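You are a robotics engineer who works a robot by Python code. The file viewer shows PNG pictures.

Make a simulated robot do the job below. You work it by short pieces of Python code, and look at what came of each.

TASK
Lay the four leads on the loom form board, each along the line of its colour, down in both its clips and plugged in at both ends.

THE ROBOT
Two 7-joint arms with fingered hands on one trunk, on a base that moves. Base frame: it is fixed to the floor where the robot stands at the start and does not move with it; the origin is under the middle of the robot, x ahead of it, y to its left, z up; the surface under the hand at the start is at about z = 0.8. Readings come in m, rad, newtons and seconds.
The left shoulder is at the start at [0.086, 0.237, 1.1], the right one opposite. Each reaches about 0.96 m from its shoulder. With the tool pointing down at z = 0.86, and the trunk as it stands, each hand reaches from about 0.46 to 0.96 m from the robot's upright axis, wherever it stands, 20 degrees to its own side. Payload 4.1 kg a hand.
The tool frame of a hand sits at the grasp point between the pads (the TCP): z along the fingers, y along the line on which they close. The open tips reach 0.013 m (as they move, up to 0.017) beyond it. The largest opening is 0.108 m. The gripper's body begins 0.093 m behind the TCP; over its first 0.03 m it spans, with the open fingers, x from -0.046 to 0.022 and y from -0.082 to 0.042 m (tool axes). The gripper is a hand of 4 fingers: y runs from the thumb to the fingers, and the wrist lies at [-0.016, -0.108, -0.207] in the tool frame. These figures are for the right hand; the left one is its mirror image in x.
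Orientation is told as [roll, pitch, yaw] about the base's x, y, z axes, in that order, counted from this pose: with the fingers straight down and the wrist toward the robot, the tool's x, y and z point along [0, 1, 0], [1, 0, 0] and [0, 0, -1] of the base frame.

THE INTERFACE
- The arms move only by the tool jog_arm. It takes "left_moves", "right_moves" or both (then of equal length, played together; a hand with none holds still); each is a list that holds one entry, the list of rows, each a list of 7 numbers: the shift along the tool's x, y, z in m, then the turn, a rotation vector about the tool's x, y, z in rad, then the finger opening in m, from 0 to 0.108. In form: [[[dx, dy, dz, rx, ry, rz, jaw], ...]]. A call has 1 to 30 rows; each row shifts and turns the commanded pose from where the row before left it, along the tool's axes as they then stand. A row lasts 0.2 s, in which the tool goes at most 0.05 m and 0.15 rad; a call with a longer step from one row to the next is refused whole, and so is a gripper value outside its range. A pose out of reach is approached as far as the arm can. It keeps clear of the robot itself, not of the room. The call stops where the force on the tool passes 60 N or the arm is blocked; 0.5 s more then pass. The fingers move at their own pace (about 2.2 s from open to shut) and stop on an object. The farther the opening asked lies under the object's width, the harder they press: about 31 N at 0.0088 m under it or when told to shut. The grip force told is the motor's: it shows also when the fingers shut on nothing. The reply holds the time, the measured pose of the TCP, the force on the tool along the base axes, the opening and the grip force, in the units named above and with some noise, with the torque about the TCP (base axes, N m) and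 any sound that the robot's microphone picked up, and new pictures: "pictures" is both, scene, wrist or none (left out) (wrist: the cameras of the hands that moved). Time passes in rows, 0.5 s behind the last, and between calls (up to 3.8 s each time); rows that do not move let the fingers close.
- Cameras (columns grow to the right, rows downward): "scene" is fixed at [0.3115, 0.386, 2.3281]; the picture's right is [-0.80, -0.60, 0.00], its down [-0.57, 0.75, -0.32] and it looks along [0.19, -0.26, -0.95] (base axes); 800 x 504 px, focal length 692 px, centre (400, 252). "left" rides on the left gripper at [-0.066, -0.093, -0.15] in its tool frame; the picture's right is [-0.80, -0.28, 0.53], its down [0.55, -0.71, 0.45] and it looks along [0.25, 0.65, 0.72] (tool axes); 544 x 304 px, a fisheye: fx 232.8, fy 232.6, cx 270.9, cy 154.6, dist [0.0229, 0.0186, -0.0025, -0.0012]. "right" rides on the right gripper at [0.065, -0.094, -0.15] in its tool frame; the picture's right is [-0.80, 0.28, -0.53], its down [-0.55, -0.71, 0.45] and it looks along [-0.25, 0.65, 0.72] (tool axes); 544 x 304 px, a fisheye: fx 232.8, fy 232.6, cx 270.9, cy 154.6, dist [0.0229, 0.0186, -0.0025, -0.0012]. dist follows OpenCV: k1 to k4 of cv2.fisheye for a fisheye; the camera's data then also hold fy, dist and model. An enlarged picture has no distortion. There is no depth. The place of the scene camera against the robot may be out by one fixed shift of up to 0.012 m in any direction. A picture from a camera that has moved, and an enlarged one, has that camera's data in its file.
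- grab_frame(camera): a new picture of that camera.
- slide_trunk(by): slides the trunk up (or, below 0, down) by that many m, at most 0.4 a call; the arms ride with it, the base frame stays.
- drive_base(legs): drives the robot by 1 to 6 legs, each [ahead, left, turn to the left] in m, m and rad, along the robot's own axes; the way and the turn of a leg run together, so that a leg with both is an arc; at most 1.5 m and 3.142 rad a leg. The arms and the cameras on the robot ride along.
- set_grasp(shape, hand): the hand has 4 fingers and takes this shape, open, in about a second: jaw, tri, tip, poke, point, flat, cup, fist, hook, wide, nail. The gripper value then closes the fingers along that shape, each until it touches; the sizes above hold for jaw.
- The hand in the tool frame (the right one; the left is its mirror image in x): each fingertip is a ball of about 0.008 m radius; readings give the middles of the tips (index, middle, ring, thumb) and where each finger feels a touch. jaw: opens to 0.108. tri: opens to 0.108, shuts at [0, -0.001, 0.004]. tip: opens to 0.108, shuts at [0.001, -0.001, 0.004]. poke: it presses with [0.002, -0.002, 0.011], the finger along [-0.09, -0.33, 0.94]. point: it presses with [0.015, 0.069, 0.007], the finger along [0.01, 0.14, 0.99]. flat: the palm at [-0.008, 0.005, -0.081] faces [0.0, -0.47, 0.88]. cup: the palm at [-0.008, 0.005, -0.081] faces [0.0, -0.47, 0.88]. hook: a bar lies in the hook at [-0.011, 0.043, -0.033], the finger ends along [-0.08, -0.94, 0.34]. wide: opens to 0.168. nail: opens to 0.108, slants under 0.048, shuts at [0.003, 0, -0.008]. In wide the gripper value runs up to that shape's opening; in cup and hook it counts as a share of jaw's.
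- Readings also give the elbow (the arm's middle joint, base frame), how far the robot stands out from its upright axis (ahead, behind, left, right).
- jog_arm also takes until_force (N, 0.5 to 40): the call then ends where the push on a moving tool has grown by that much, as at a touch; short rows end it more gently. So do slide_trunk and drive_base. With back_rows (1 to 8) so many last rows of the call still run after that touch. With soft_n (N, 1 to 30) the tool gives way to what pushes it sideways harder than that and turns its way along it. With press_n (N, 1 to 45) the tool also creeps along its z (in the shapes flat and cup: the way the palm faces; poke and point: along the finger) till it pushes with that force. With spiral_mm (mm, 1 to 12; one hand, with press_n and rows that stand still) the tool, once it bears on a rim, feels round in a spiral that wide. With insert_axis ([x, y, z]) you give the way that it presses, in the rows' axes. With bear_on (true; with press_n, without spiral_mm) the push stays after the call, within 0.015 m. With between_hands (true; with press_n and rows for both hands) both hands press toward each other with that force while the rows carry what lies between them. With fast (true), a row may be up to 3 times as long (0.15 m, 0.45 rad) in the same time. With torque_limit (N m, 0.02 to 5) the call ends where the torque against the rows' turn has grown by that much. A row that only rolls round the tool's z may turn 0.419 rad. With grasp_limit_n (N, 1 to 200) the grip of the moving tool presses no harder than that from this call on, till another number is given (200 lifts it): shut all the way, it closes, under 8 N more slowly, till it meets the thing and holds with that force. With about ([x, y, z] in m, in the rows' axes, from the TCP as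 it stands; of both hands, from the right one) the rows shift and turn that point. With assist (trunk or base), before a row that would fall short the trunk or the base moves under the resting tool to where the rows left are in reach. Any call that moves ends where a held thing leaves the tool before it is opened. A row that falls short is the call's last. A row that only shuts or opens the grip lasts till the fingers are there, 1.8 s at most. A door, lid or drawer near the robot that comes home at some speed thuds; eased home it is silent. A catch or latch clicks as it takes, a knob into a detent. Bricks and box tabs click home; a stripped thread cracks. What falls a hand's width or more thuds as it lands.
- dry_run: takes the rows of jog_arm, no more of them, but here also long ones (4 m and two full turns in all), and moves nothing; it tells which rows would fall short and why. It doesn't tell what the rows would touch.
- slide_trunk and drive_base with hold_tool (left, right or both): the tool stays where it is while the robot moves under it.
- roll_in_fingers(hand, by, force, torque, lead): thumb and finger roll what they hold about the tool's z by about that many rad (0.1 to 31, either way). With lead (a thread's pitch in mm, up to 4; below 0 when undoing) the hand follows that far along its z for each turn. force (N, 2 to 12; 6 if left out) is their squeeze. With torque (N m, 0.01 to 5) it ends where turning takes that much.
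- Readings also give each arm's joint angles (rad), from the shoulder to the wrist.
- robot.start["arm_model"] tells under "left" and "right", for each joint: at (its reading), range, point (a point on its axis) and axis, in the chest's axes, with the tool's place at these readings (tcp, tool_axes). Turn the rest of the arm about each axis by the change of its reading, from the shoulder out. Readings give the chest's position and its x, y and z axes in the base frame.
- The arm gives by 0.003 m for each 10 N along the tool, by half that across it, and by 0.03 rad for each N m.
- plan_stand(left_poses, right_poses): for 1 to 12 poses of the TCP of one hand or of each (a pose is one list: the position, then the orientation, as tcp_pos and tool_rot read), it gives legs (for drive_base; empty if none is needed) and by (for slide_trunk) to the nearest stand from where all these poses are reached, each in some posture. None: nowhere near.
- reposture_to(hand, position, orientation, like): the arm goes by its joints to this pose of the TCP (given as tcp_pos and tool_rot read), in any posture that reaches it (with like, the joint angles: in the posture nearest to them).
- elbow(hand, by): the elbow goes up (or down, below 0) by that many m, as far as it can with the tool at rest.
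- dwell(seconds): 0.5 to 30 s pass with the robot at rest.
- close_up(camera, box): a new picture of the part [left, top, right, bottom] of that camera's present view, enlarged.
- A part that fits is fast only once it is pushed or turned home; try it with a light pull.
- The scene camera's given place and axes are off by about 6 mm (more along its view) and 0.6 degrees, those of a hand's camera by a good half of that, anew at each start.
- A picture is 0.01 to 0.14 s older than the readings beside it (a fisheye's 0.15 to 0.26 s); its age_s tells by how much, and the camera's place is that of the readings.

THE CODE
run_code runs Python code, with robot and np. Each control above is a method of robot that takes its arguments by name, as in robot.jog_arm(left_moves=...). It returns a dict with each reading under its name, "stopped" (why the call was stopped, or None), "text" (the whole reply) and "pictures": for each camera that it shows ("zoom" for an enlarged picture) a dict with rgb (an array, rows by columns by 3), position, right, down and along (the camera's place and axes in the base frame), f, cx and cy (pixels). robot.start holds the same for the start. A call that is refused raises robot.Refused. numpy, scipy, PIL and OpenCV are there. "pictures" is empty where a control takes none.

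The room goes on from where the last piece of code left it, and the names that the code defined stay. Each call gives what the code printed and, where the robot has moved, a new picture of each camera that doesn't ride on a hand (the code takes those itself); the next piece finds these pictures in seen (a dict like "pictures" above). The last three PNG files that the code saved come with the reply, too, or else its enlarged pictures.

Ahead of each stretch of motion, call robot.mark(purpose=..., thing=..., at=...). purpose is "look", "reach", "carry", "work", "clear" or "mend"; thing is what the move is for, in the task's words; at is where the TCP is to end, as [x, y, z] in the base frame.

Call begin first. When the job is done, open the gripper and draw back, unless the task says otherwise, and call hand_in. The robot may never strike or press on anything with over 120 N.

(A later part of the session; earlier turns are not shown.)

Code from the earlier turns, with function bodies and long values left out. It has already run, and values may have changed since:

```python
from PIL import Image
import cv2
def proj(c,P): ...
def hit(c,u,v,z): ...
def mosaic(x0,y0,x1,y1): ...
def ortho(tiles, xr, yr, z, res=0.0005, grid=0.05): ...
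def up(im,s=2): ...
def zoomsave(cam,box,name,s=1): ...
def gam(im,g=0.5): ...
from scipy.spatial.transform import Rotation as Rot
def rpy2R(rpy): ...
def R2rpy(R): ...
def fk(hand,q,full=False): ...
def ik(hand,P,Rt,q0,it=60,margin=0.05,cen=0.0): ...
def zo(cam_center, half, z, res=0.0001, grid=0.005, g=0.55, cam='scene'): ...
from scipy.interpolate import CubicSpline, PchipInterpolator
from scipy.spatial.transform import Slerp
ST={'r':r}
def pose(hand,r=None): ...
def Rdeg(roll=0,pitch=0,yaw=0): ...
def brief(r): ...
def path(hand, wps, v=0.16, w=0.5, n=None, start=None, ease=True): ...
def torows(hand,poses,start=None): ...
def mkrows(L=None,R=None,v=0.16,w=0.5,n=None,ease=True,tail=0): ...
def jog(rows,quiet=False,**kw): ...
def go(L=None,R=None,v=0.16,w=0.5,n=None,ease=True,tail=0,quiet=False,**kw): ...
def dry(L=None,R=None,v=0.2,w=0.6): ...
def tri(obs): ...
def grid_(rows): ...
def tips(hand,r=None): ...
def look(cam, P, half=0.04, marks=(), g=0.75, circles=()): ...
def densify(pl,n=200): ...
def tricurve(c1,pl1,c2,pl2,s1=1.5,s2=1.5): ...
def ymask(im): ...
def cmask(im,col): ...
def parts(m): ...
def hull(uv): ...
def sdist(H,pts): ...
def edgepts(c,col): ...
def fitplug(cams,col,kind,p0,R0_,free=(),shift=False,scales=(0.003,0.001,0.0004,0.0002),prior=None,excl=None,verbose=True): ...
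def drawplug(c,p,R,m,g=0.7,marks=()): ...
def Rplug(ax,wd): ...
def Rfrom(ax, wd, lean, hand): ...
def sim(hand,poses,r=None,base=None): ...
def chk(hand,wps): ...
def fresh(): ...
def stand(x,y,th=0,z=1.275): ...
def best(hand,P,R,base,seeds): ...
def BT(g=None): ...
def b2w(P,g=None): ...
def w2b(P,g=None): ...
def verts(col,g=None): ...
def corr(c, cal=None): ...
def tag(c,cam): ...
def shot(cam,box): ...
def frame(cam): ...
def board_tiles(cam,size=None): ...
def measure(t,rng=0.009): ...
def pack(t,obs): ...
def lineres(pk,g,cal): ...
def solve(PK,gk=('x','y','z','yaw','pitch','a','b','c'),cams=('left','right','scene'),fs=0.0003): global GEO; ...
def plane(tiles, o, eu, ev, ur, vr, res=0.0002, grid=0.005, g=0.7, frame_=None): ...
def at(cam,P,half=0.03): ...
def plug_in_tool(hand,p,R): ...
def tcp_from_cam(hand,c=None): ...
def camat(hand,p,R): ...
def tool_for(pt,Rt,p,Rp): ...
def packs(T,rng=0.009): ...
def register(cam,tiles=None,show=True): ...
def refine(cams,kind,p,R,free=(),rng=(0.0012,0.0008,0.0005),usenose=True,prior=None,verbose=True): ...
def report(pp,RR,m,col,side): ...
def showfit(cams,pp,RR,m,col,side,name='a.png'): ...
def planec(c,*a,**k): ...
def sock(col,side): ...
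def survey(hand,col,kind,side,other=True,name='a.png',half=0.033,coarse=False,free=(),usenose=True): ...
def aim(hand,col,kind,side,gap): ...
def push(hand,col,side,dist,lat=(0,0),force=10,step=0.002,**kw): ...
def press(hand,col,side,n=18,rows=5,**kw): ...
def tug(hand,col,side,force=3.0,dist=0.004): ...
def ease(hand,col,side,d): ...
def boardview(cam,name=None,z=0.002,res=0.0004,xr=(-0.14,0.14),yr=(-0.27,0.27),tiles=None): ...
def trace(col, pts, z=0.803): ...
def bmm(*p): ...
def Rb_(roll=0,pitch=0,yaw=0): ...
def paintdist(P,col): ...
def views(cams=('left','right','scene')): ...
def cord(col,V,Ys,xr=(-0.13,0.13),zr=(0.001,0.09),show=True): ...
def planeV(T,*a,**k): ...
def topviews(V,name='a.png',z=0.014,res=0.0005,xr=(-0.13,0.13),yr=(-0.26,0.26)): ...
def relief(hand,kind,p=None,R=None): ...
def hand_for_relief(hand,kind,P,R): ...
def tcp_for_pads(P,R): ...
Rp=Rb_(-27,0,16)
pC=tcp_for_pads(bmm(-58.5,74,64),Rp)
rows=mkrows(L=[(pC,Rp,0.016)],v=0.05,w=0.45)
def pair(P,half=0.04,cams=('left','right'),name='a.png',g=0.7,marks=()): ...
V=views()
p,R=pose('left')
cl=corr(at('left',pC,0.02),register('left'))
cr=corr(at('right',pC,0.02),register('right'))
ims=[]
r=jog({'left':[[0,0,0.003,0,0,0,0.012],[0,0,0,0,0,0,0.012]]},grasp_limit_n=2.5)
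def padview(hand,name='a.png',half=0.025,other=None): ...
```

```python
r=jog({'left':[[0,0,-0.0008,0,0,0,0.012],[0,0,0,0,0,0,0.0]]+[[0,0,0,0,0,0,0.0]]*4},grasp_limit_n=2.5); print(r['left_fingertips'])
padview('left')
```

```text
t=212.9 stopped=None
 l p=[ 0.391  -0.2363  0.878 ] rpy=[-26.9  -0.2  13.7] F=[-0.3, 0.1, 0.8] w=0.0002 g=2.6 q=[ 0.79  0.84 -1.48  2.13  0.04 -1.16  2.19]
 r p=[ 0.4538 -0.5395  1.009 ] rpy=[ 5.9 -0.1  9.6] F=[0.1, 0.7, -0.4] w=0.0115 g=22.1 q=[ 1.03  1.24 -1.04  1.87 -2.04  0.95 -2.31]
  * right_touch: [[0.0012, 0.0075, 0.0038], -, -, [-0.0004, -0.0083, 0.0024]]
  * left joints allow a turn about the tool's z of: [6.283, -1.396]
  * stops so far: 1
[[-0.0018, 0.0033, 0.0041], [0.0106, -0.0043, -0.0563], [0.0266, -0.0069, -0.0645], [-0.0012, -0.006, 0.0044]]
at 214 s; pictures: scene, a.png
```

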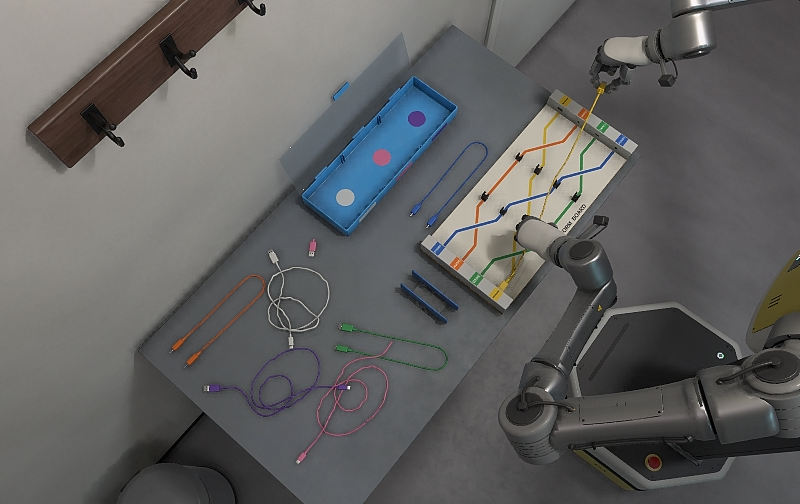

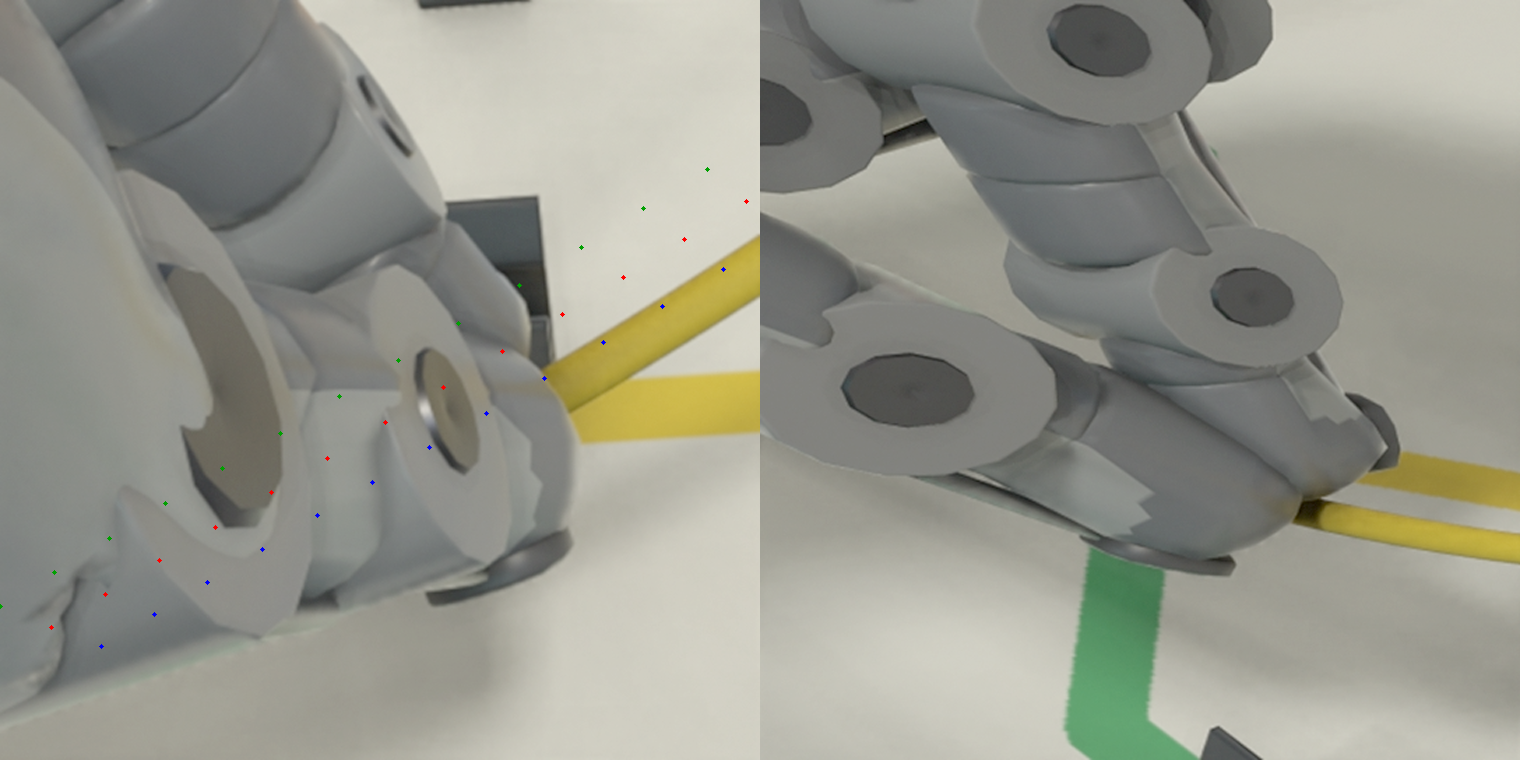

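```python
FORK={'left':np.array([-0.002,-0.0013,0.010]),'right':np.array([0.002,-0.0013,0.010])}
def fork(hand,P,R): return np.array(P)-R@FORK[hand]
def pathlen(pts): return float(np.linalg.norm(np.diff(np.array(pts),axis=0),axis=1).sum())
def lay(steps,anchor,kind,v=0.06,w=0.35,run=True,fh='left',ph='right',**kw):
    Lw=[];Rw=[]
    for F,rf,B,rb in steps:
        Rf=Rb_(*rf); Rr=Rb_(*rb); Lw.append((fork(fh,bmm(*F),Rf),Rf,0.0)); Rw.append((hand_for_relief(ph,kind,bmm(*B),Rr),Rr,0.0))
    # common timing for both hands
    st={fh:pose(fh),ph:pose(ph)}; W={fh:Lw,ph:Rw}; d=[]
    for i in range(len(steps)):
        t=1e-3
        for h in W:
            a=st[h] if i==0 else W[h][i-1]; b=W[h][i]
            t=max(t,np.linalg.norm(b[0]-a[0])/v,np.linalg.norm(Rot.from_matrix(b[1]@a[1].T).as_rotvec())/w)
        d.append(t)
    s=np.r_[0,np.cumsum(d)]; n=int(np.ceil(s[-1]/0.2))+1; k=np.arange(n)+0.5; sp=np.minimum(1,np.minimum(k,n-k)/1.8); u=np.cumsum(sp)/sp.sum()*s[-1]; u[-1]=s[-1]
    P={}
    for h in W:
        fP=PchipInterpolator(s,np.array([st[h][0]]+[x[0] for x in W[h]])); fR=Slerp(s,Rot.from_matrix(np.array([st[h][1]]+[x[1] for x in W[h]])))
        P[h]=[(fP(x),fR(x).as_matrix(),0.0) for x in u]
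        o=sim(h,P[h]); print(h,'elbow %.2f margin %.2f err %.4f'%(min(x[2][2] for x in o),min(x[3] for x in o),max(x[1] for x in o)))
    print('length',[round(pathlen([bmm(*a) for a in anchor]+[f[0]+f[1]@FORK[fh],relief(ph,kind,b[0],b[1])])*1e3) for f,b in zip([st[fh]]+P[fh],[st[ph]]+P[ph])])
    if run:
        rows={h:torows(h,P[h])+[[0,0,0,0,0,0,0.0]] for h in P}; return jog(rows,**kw)
A_=[(-82.8,197.5,17)]
steps=[((-31,86,38),(-18,0,14),(12,-202,186),(6,0,9)),((-27.6,88,20),(-12,0,12),(5,-213,146),(0,0,6))]
robot.mark(purpose='work',thing='yellow lead into its first clip',at=[float(x) for x in bmm(-27.6,88,23)])
r=lay(steps,A_,'net')
C1=bmm(-27.6,68.4,22); pair(C1,0.035,cams=('left','right'))
```

```text
left elbow 1.11 margin 0.41 err 0.0001
right elbow 1.24 margin 0.59 err 0.0002
length [456, 455, 453, 452, 451, 450, 450, 450, 451]
t=216.0 stopped=None
 l p=[ 0.4235 -0.2228  0.8417] rpy=[-12.4   0.1   9.7] F=[-0.5, 1.3, 0.3] w=0.0002 g=2.6 q=[ 0.92  0.77 -1.56  1.98  0.22 -1.22  2.  ]
 r p=[ 0.4427 -0.5437  0.9553] rpy=[ 0.5 -0.1  3.7] F=[-0.2, 0.2, -0.6] w=0.0119 g=21.8 q=[ 0.99  1.18 -1.09  1.92 -2.28  1.07 -2.1 ]
  * right_touch: [[0.0018, 0.0074, 0.0042], -, -, [0.0004, -0.0085, 0.0023]]
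  * left joints allow a turn about the tool's z of: [6.283, -1.396]
  * right joints allow a turn about the tool's z of: [5.585, -0.524]
  * stops so far: 1
at 216 s; pictures: scene, a.png
```

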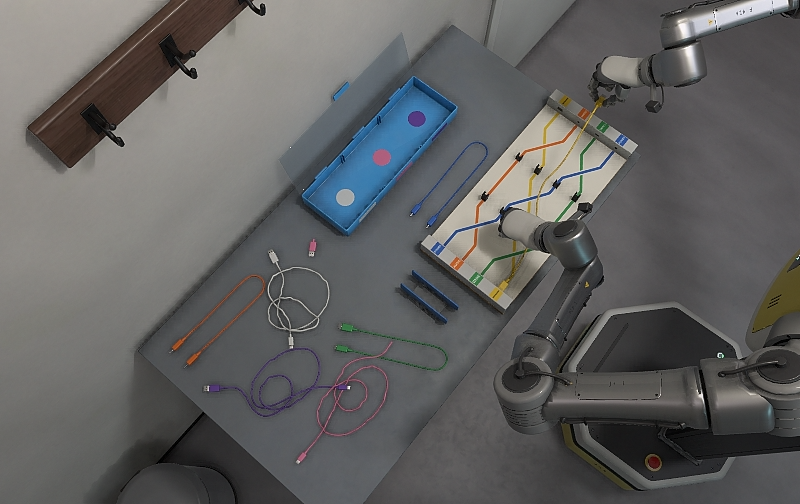

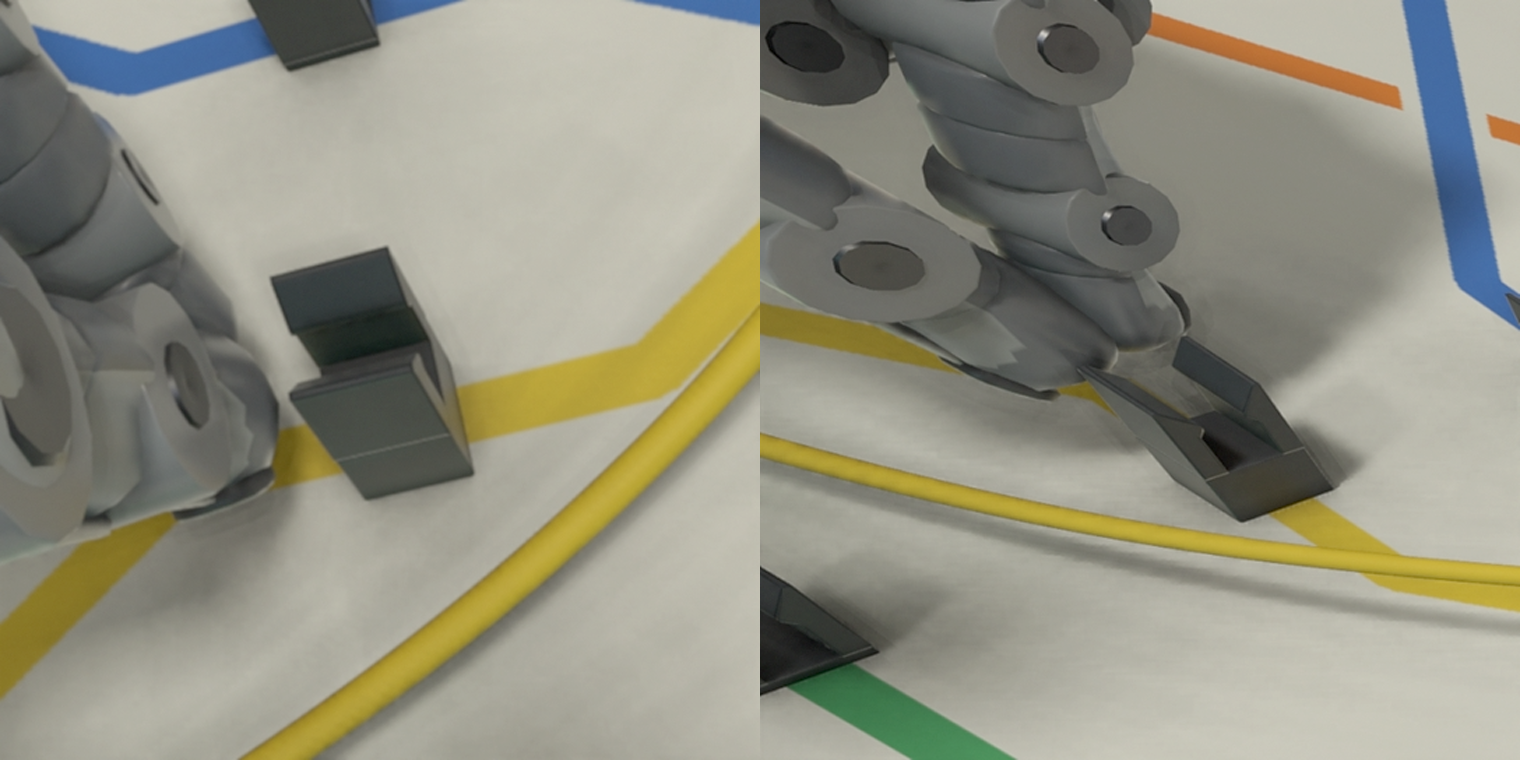

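```python
steps=[((-30,100,70),(-10,0,14),(8,-211,185),(4,0,10)),((-42,118,90),(-10,0,20),(55,-204,180),(2,0,17)),((-48,120,80),(-10,0,22),(102,-199,140),(-5,0,22))]
robot.mark(purpose='carry',thing='yellow lead over both its clips',at=[float(x) for x in bmm(110,-218,145)])
r=lay(steps,A_,'net',v=0.08)
print('chord',np.linalg.norm(relief('right','net')-bmm(*A_[0])))
V=views(); cord('yellow',V,[120,85,68,40,0,-40,-68,-100]); topviews(V,z=0.045)
```

```text
left elbow 1.13 margin 0.33 err 0.0002
right elbow 1.23 margin 0.31 err 0.0001
length [448, 448, 450, 454, 456, 458, 460, 463, 464, 465, 465, 464, 463]
t=219.6 stopped=None
 l p=[ 0.4025 -0.1894  0.9011] rpy=[-9.7  0.2 19.5] F=[-0.7, -0.1, -0.2] w=0.0002 g=2.1 q=[ 0.98  0.85 -1.52  2.19  0.34 -1.49  2.11]
 r p=[ 0.5475 -0.5371  0.9501] rpy=[-5.2  0.3 19.6] F=[-0.2, 0.9, -0.5] w=0.0119 g=21.9 q=[ 1.09  1.01 -1.15  1.49 -2.05  0.88 -2.69]
  * right_touch: [[0.0012, 0.0069, 0.0042], -, -, [-0.0003, -0.008, 0.0023]]
  * left joints allow a turn about the tool's z of: [6.283, -1.047]
  * right joints allow a turn about the tool's z of: [2.967, -0.175]
  * stops so far: 1
chord 0.45612388777219265
Y 120 score 1.0 []
Y 85 score 1.4 [(-26.1, 7.6, 8.0)]
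Y 68 score 2.0 [(-21.6, 23.7, 17.0)]
Y 40 score 2.4 [(-15.5, 50.5, 71.0)]
Y 0 score 2.4 [(12.3, 64.5, 67.0)]
Y -40 score 3.0 [(29.8, 79.6, 42.0)]
Y -68 score 3.0 [(39.5, 88.5, 15.0)]
Y -100 score 2.0 [(63.6, 87.7, 19.0)]
at 224 s; pictures: scene, a.png
```

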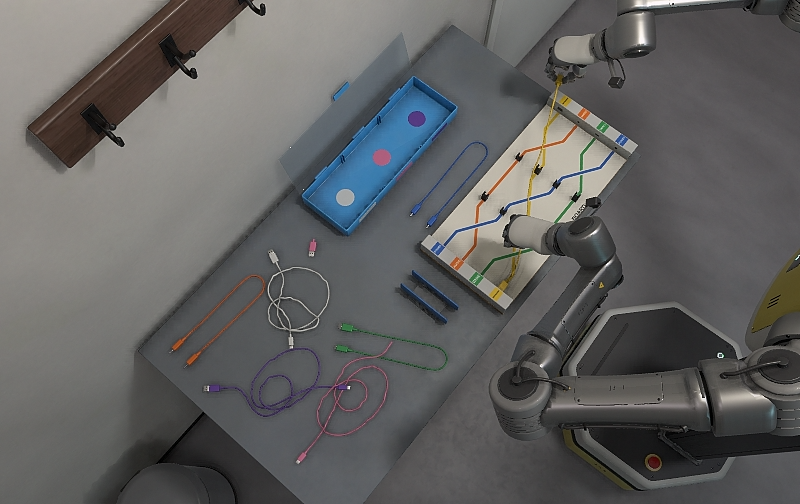

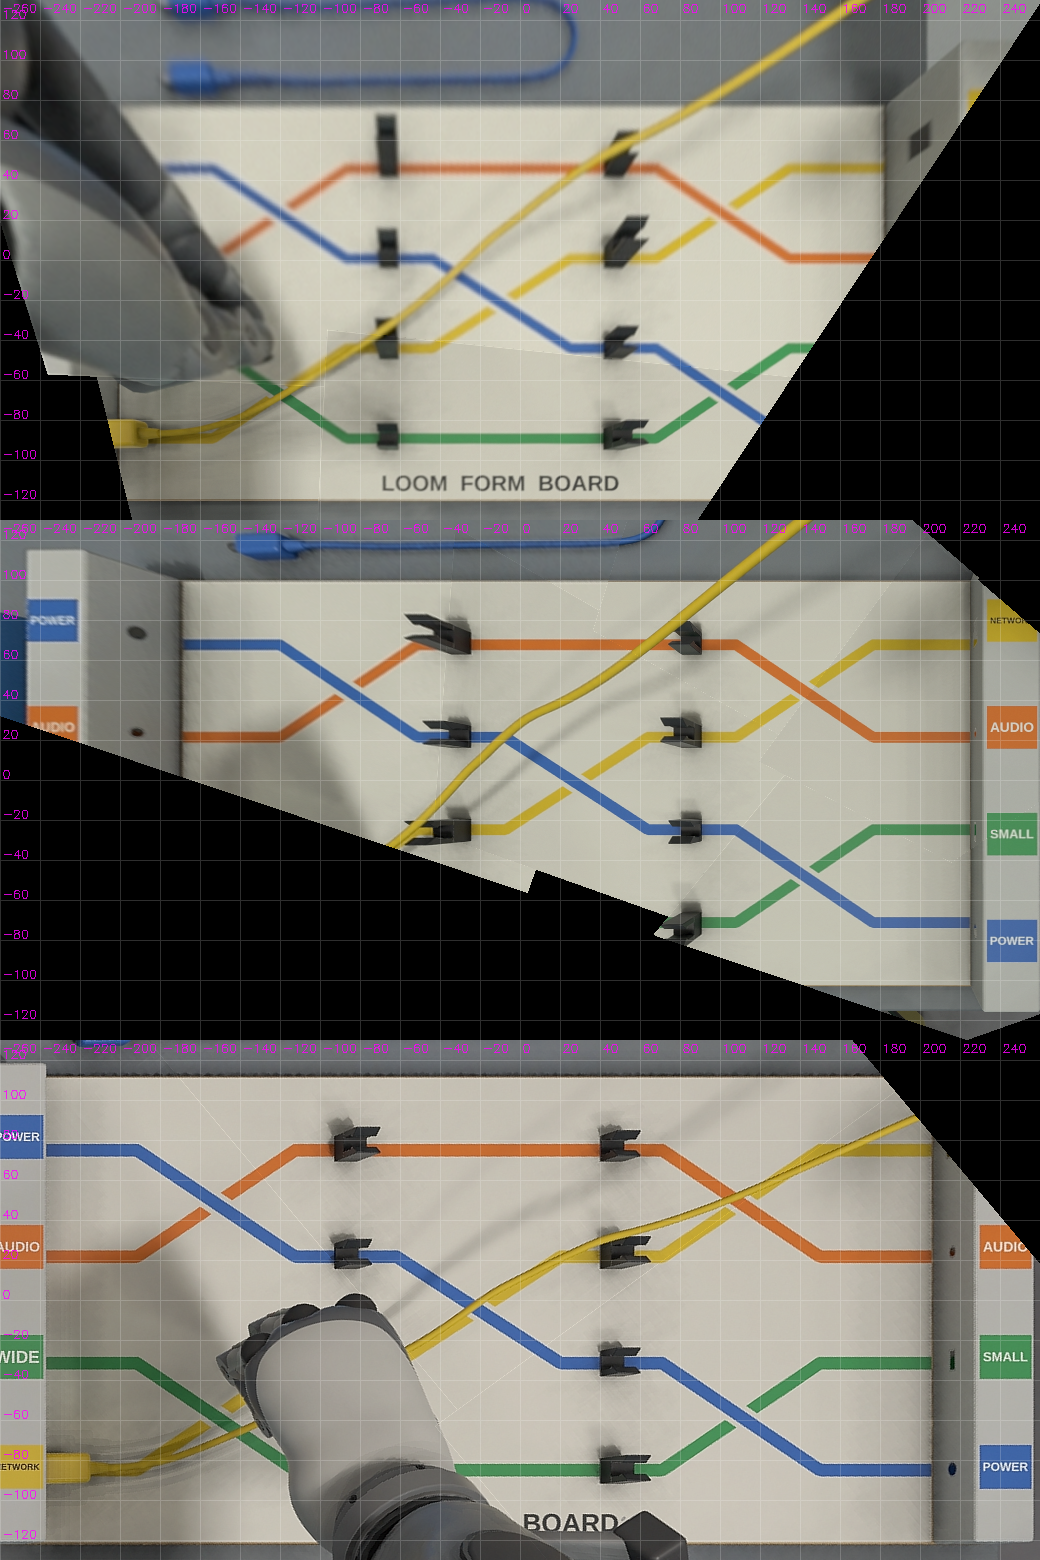

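```python
steps=[((-30,80,75),(-5,0,22),(112,-200,122),(-9,0,24)),((-18,50,56),(0,0,22),(115,-206,88),(-14,0,25))]
robot.mark(purpose='work',thing='yellow lead into its first clip',at=[float(x) for x in bmm(-22,50,22)])
r=lay(steps,A_,'net',v=0.05)
print('chord',np.linalg.norm(relief('right','net')-bmm(*A_[0])))
pair(C1+[0,-0.01,0.005],0.035)
V=views(); cord('yellow',V,[20,0,-40,-68,-100]);
```

```text
left elbow 1.14 margin 0.34 err 0.0002
right elbow 1.21 margin 0.28 err 0.0002
length [465, 465, 463, 462, 461, 459, 458, 457, 456, 456, 456]
t=226.6 stopped=None
 l p=[ 0.4315 -0.2624  0.8778] rpy=[-0.2 -0.3 20. ] F=[0.5, -0.1, -0.2] w=0.0002 g=2.4 q=[ 1.08  0.56 -1.54  1.94  0.48 -1.64  2.05]
 r p=[ 0.5609 -0.5421  0.903 ] rpy=[-13.8  -0.3  22.9] F=[-0.3, 0.1, 0.5] w=0.0119 g=21.9 q=[ 1.08  0.94 -1.21  1.45 -2.25  0.85 -2.67]
  * right_touch: [[0.001, 0.0072, 0.0037], -, -, [-0.0002, -0.008, 0.0026]]
  * left joints allow a turn about the tool's z of: [6.283, -1.047]
  * right joints allow a turn about the tool's z of: [2.618, -0.175]
  * stops so far: 1
chord 0.4552381349448597
Y 20 score 2.0 [(16.2, 29.0, 301.0)]
Y 0 score 2.0 [(33.5, 27.2, 443.0)]
Y -40 score 3.0 [(40.3, 46.5, 47.0)]
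Y -68 score 3.0 [(47.3, 52.2, 45.0)]
Y -100 score 3.0 [(60.1, 60.3, 46.0)]
at 233 s; pictures: scene, a.png
```

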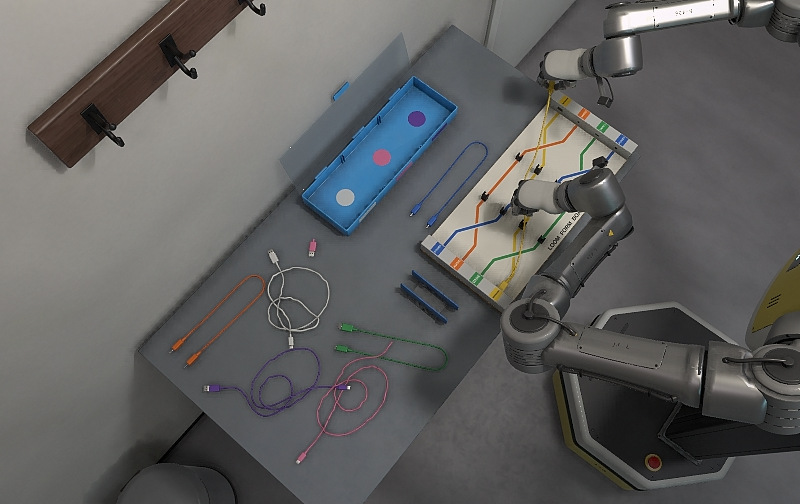

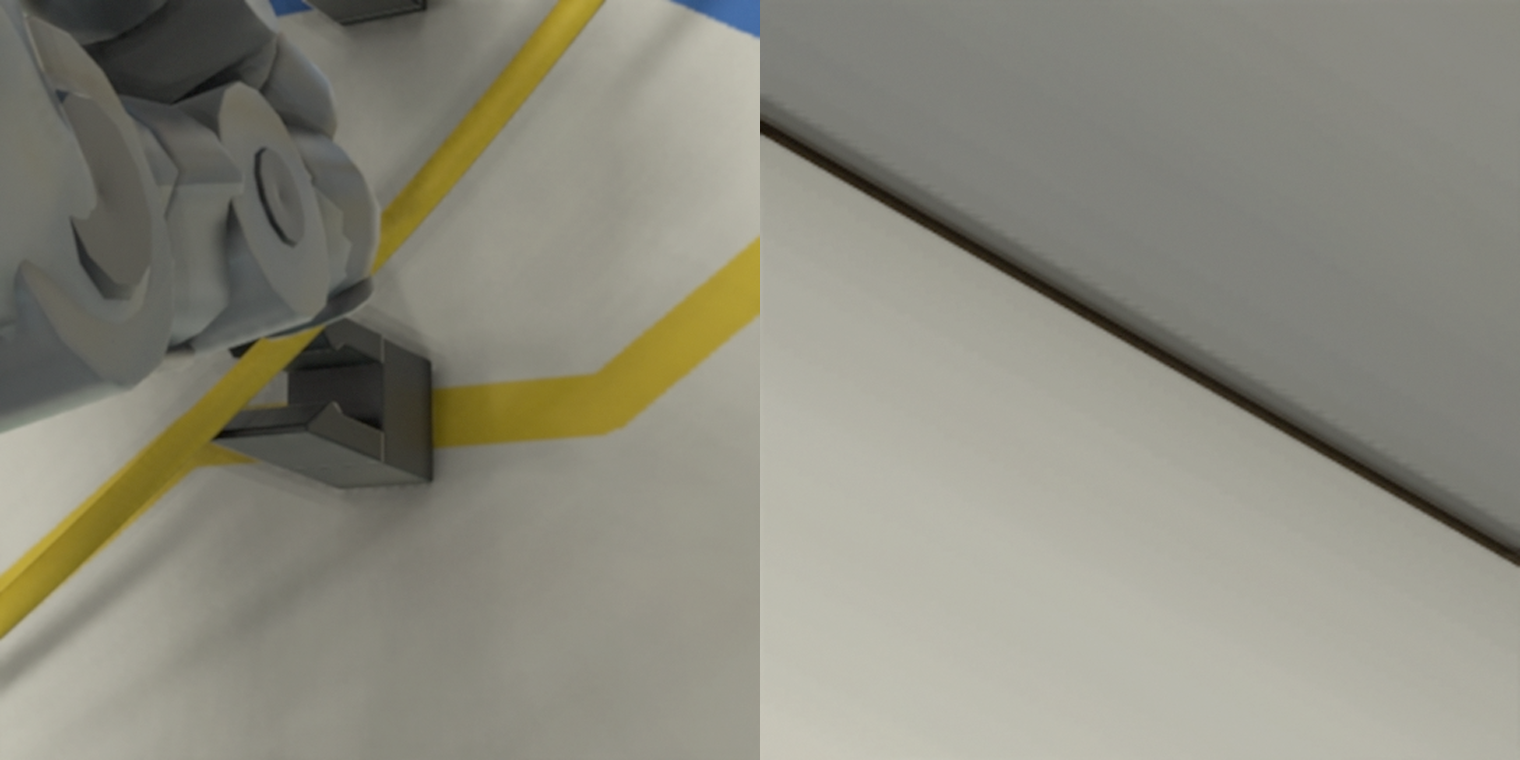

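```python
def local(cam,c,z,half=(0.03,0.045),res=0.00012,k=None,g=0.7):
    t=at(cam,bmm(c[0],c[1],z),max(half)*1.15)
    if cam!='scene': t=corr(t,register(cam,show=False) if k is None else k)
    return planeV([t],[0,0,z/1000],[0,-1,0],[1,0,0],(-c[1]/1000-half[1],-c[1]/1000+half[1]),(c[0]/1000-half[0],c[0]/1000+half[0]),res,0.005,g=g)
Image.fromarray(np.hstack([local('left',(-22,60),30),local('scene',(-22,60),30)])).save('a.png')
def truepose(hand):
    c=frame(hand); c2=corr(c,register(hand,show=False)); p,R=tcp_from_cam(hand,c)
    A=np.array([c['right'],c['down'],c['along']]).T; A2=np.array([c2['right'],c2['down'],c2['along']]).T; D=A2@A.T
    return c2['position']+D@(p-c['position']),D@R
p,R=truepose('left'); print('fork by camera',(w2b(p+R@FORK['left'])*1e3).round(1)); p,R=pose('left'); print('fork by reading',(w2b(p+R@FORK['left'])*1e3).round(1))
```

```text
fork by camera [-19.2  49.9  54.8]
fork by reading [-17.4  49.4  55.9]
at 241 s; pictures: a.png
```

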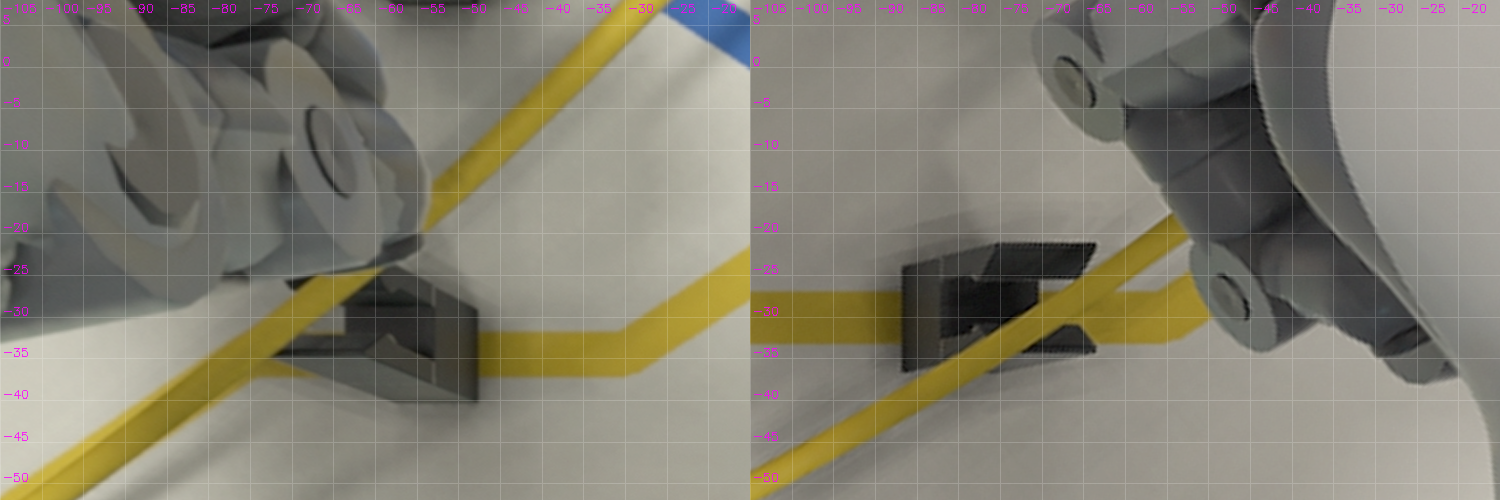

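```python
import inspect
V=views(); topviews(V,'a.png',z=0.03)
fl=robot.grab_frame(camera='left')['pictures']['left']; fr=robot.grab_frame(camera='right')['pictures']['right']
Image.fromarray(np.hstack([up(gam(fl['rgb'],0.8),2),up(gam(fr['rgb'],0.8),2)])).save('b.png')
pair(bmm(-27.6,62,28),0.04,name='c.png')
brief(ST['r'])
```

```text
t=226.6 stopped=None
 l p=[ 0.4315 -0.2624  0.8778] rpy=[-0.2 -0.3 20. ] F=[0.5, -0.1, -0.2] w=0.0002 g=2.4 q=[ 1.08  0.56 -1.54  1.94  0.48 -1.64  2.05]
 r p=[ 0.5609 -0.5421  0.903 ] rpy=[-13.8  -0.3  22.9] F=[-0.3, 0.1, 0.5] w=0.0119 g=21.9 q=[ 1.08  0.94 -1.21  1.45 -2.25  0.85 -2.67]
  * right_touch: [[0.001, 0.0072, 0.0037], -, -, [-0.0002, -0.008, 0.0026]]
  * left joints allow a turn about the tool's z of: [6.283, -1.047]
  * right joints allow a turn about the tool's z of: [2.618, -0.175]
  * stops so far: 1
at 251 s; pictures: a.png, c.png
```

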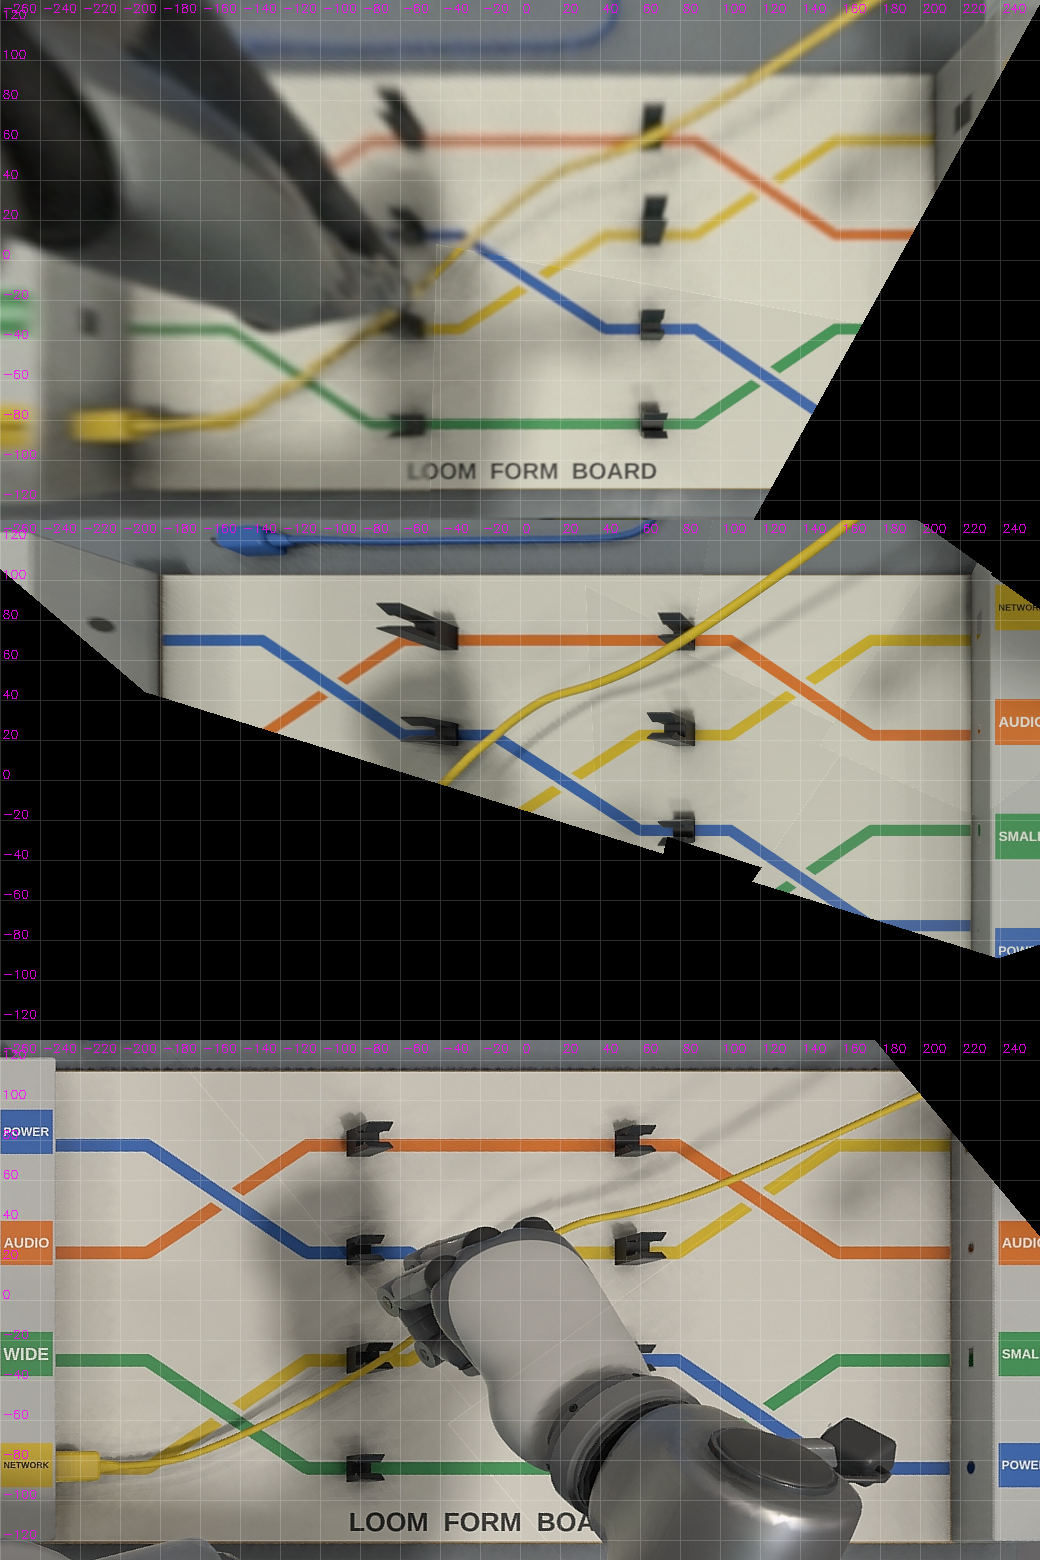

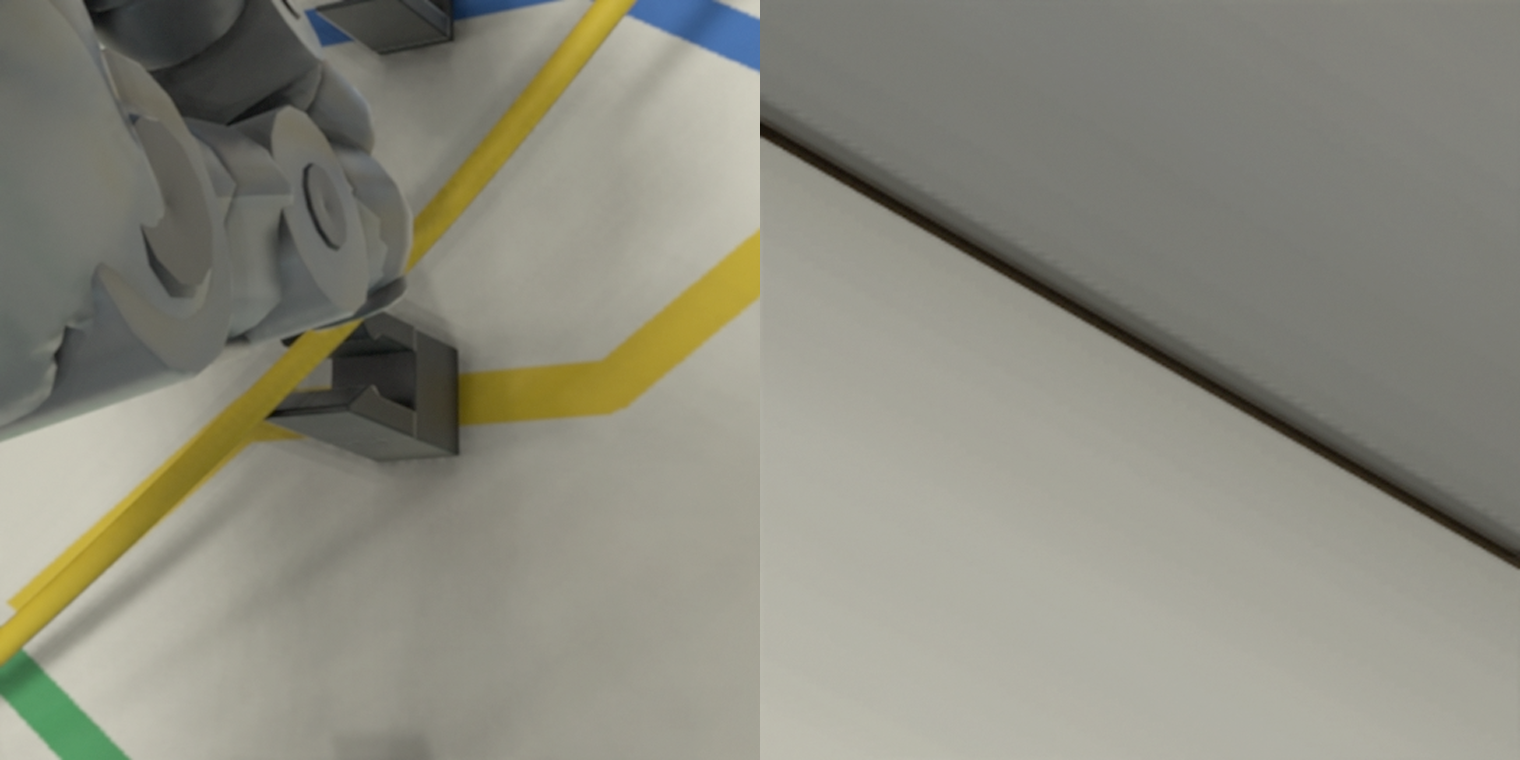

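```python
a=local('scene',(-27.6,62),28,half=(0.025,0.035),res=0.00008)
b=local('left',(-27.6,62),28,half=(0.025,0.035),res=0.00008)
Image.fromarray(np.hstack([a,b])).save('a.png')
print(w2b(pose('left')[0]+pose('left')[1]@FORK['left'])*1e3, w2b(relief('right','net'))*1e3)
print(tips('left'))
```

```text
[-17.42460864  49.38263886  55.88636626] [ 115.21582477 -206.04683664   88.98224285]
[[ 0.43407732 -0.26328203  0.87441778]
 [ 0.42412466 -0.25502319  0.92914634]
 [ 0.41470885 -0.23894821  0.93767145]
 [ 0.42421054 -0.26655741  0.87305451]]
at 255 s; pictures: a.png
```

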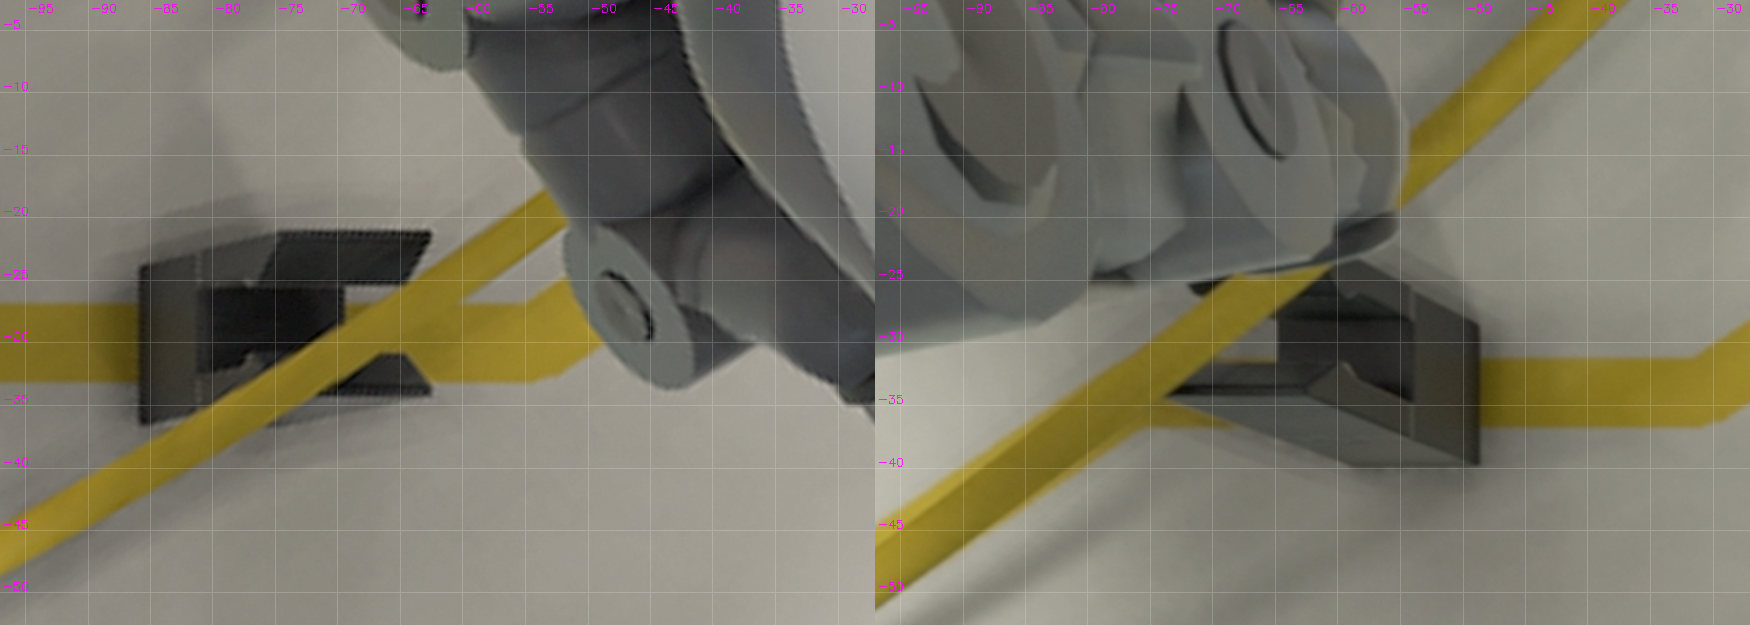

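```python
robot.mark(purpose='work',thing='yellow lead into its first clip',at=list(map(float,fork('left',bmm(-16,49,24),Rb_(0,0,22)))))
r=lay([((-13.5,49,38),(0,0,22),(120,-203,85),(-15,0,25)),((-16,49,24),(0,0,22),(114,-208,76),(-17,0,24))],A_,'net',v=0.03,until_force=6)
a=local('scene',(-27.6,62),25,half=(0.025,0.035),res=0.00008)
b=local('left',(-27.6,62),25,half=(0.025,0.035),res=0.00008)
Image.fromarray(np.hstack([a,b])).save('a.png')
V=views(); topviews(V,'b.png',z=0.025)
```

```text
left elbow 1.12 margin 0.39 err 0.0001
right elbow 1.20 margin 0.32 err 0.0002
length [456, 456, 455, 454, 454, 455, 455, 456]
t=257.8 stopped=None
 l p=[ 0.4321 -0.2625  0.8463] rpy=[-0.3  0.2 19.8] F=[-0.4, -0.3, 1.3] w=0.0002 g=2.5 q=[ 1.05  0.54 -1.58  1.87  0.45 -1.57  2.06]
 r p=[ 0.5586 -0.5447  0.892 ] rpy=[-17.    0.2  21.9] F=[0.6, 1.2, 0.2] w=0.0109 g=21.9 q=[ 1.08  0.92 -1.22  1.46 -2.35  0.89 -2.6 ]
  * right_touch: [[0.0009, 0.0081, 0.0045], -, -, [0.0004, -0.0071, 0.0026]]
  * left joints allow a turn about the tool's z of: [6.283, -1.222]
  * right joints allow a turn about the tool's z of: [2.618, -0.175]
  * stops so far: 1
at 258 s; pictures: scene, a.png, b.png
```

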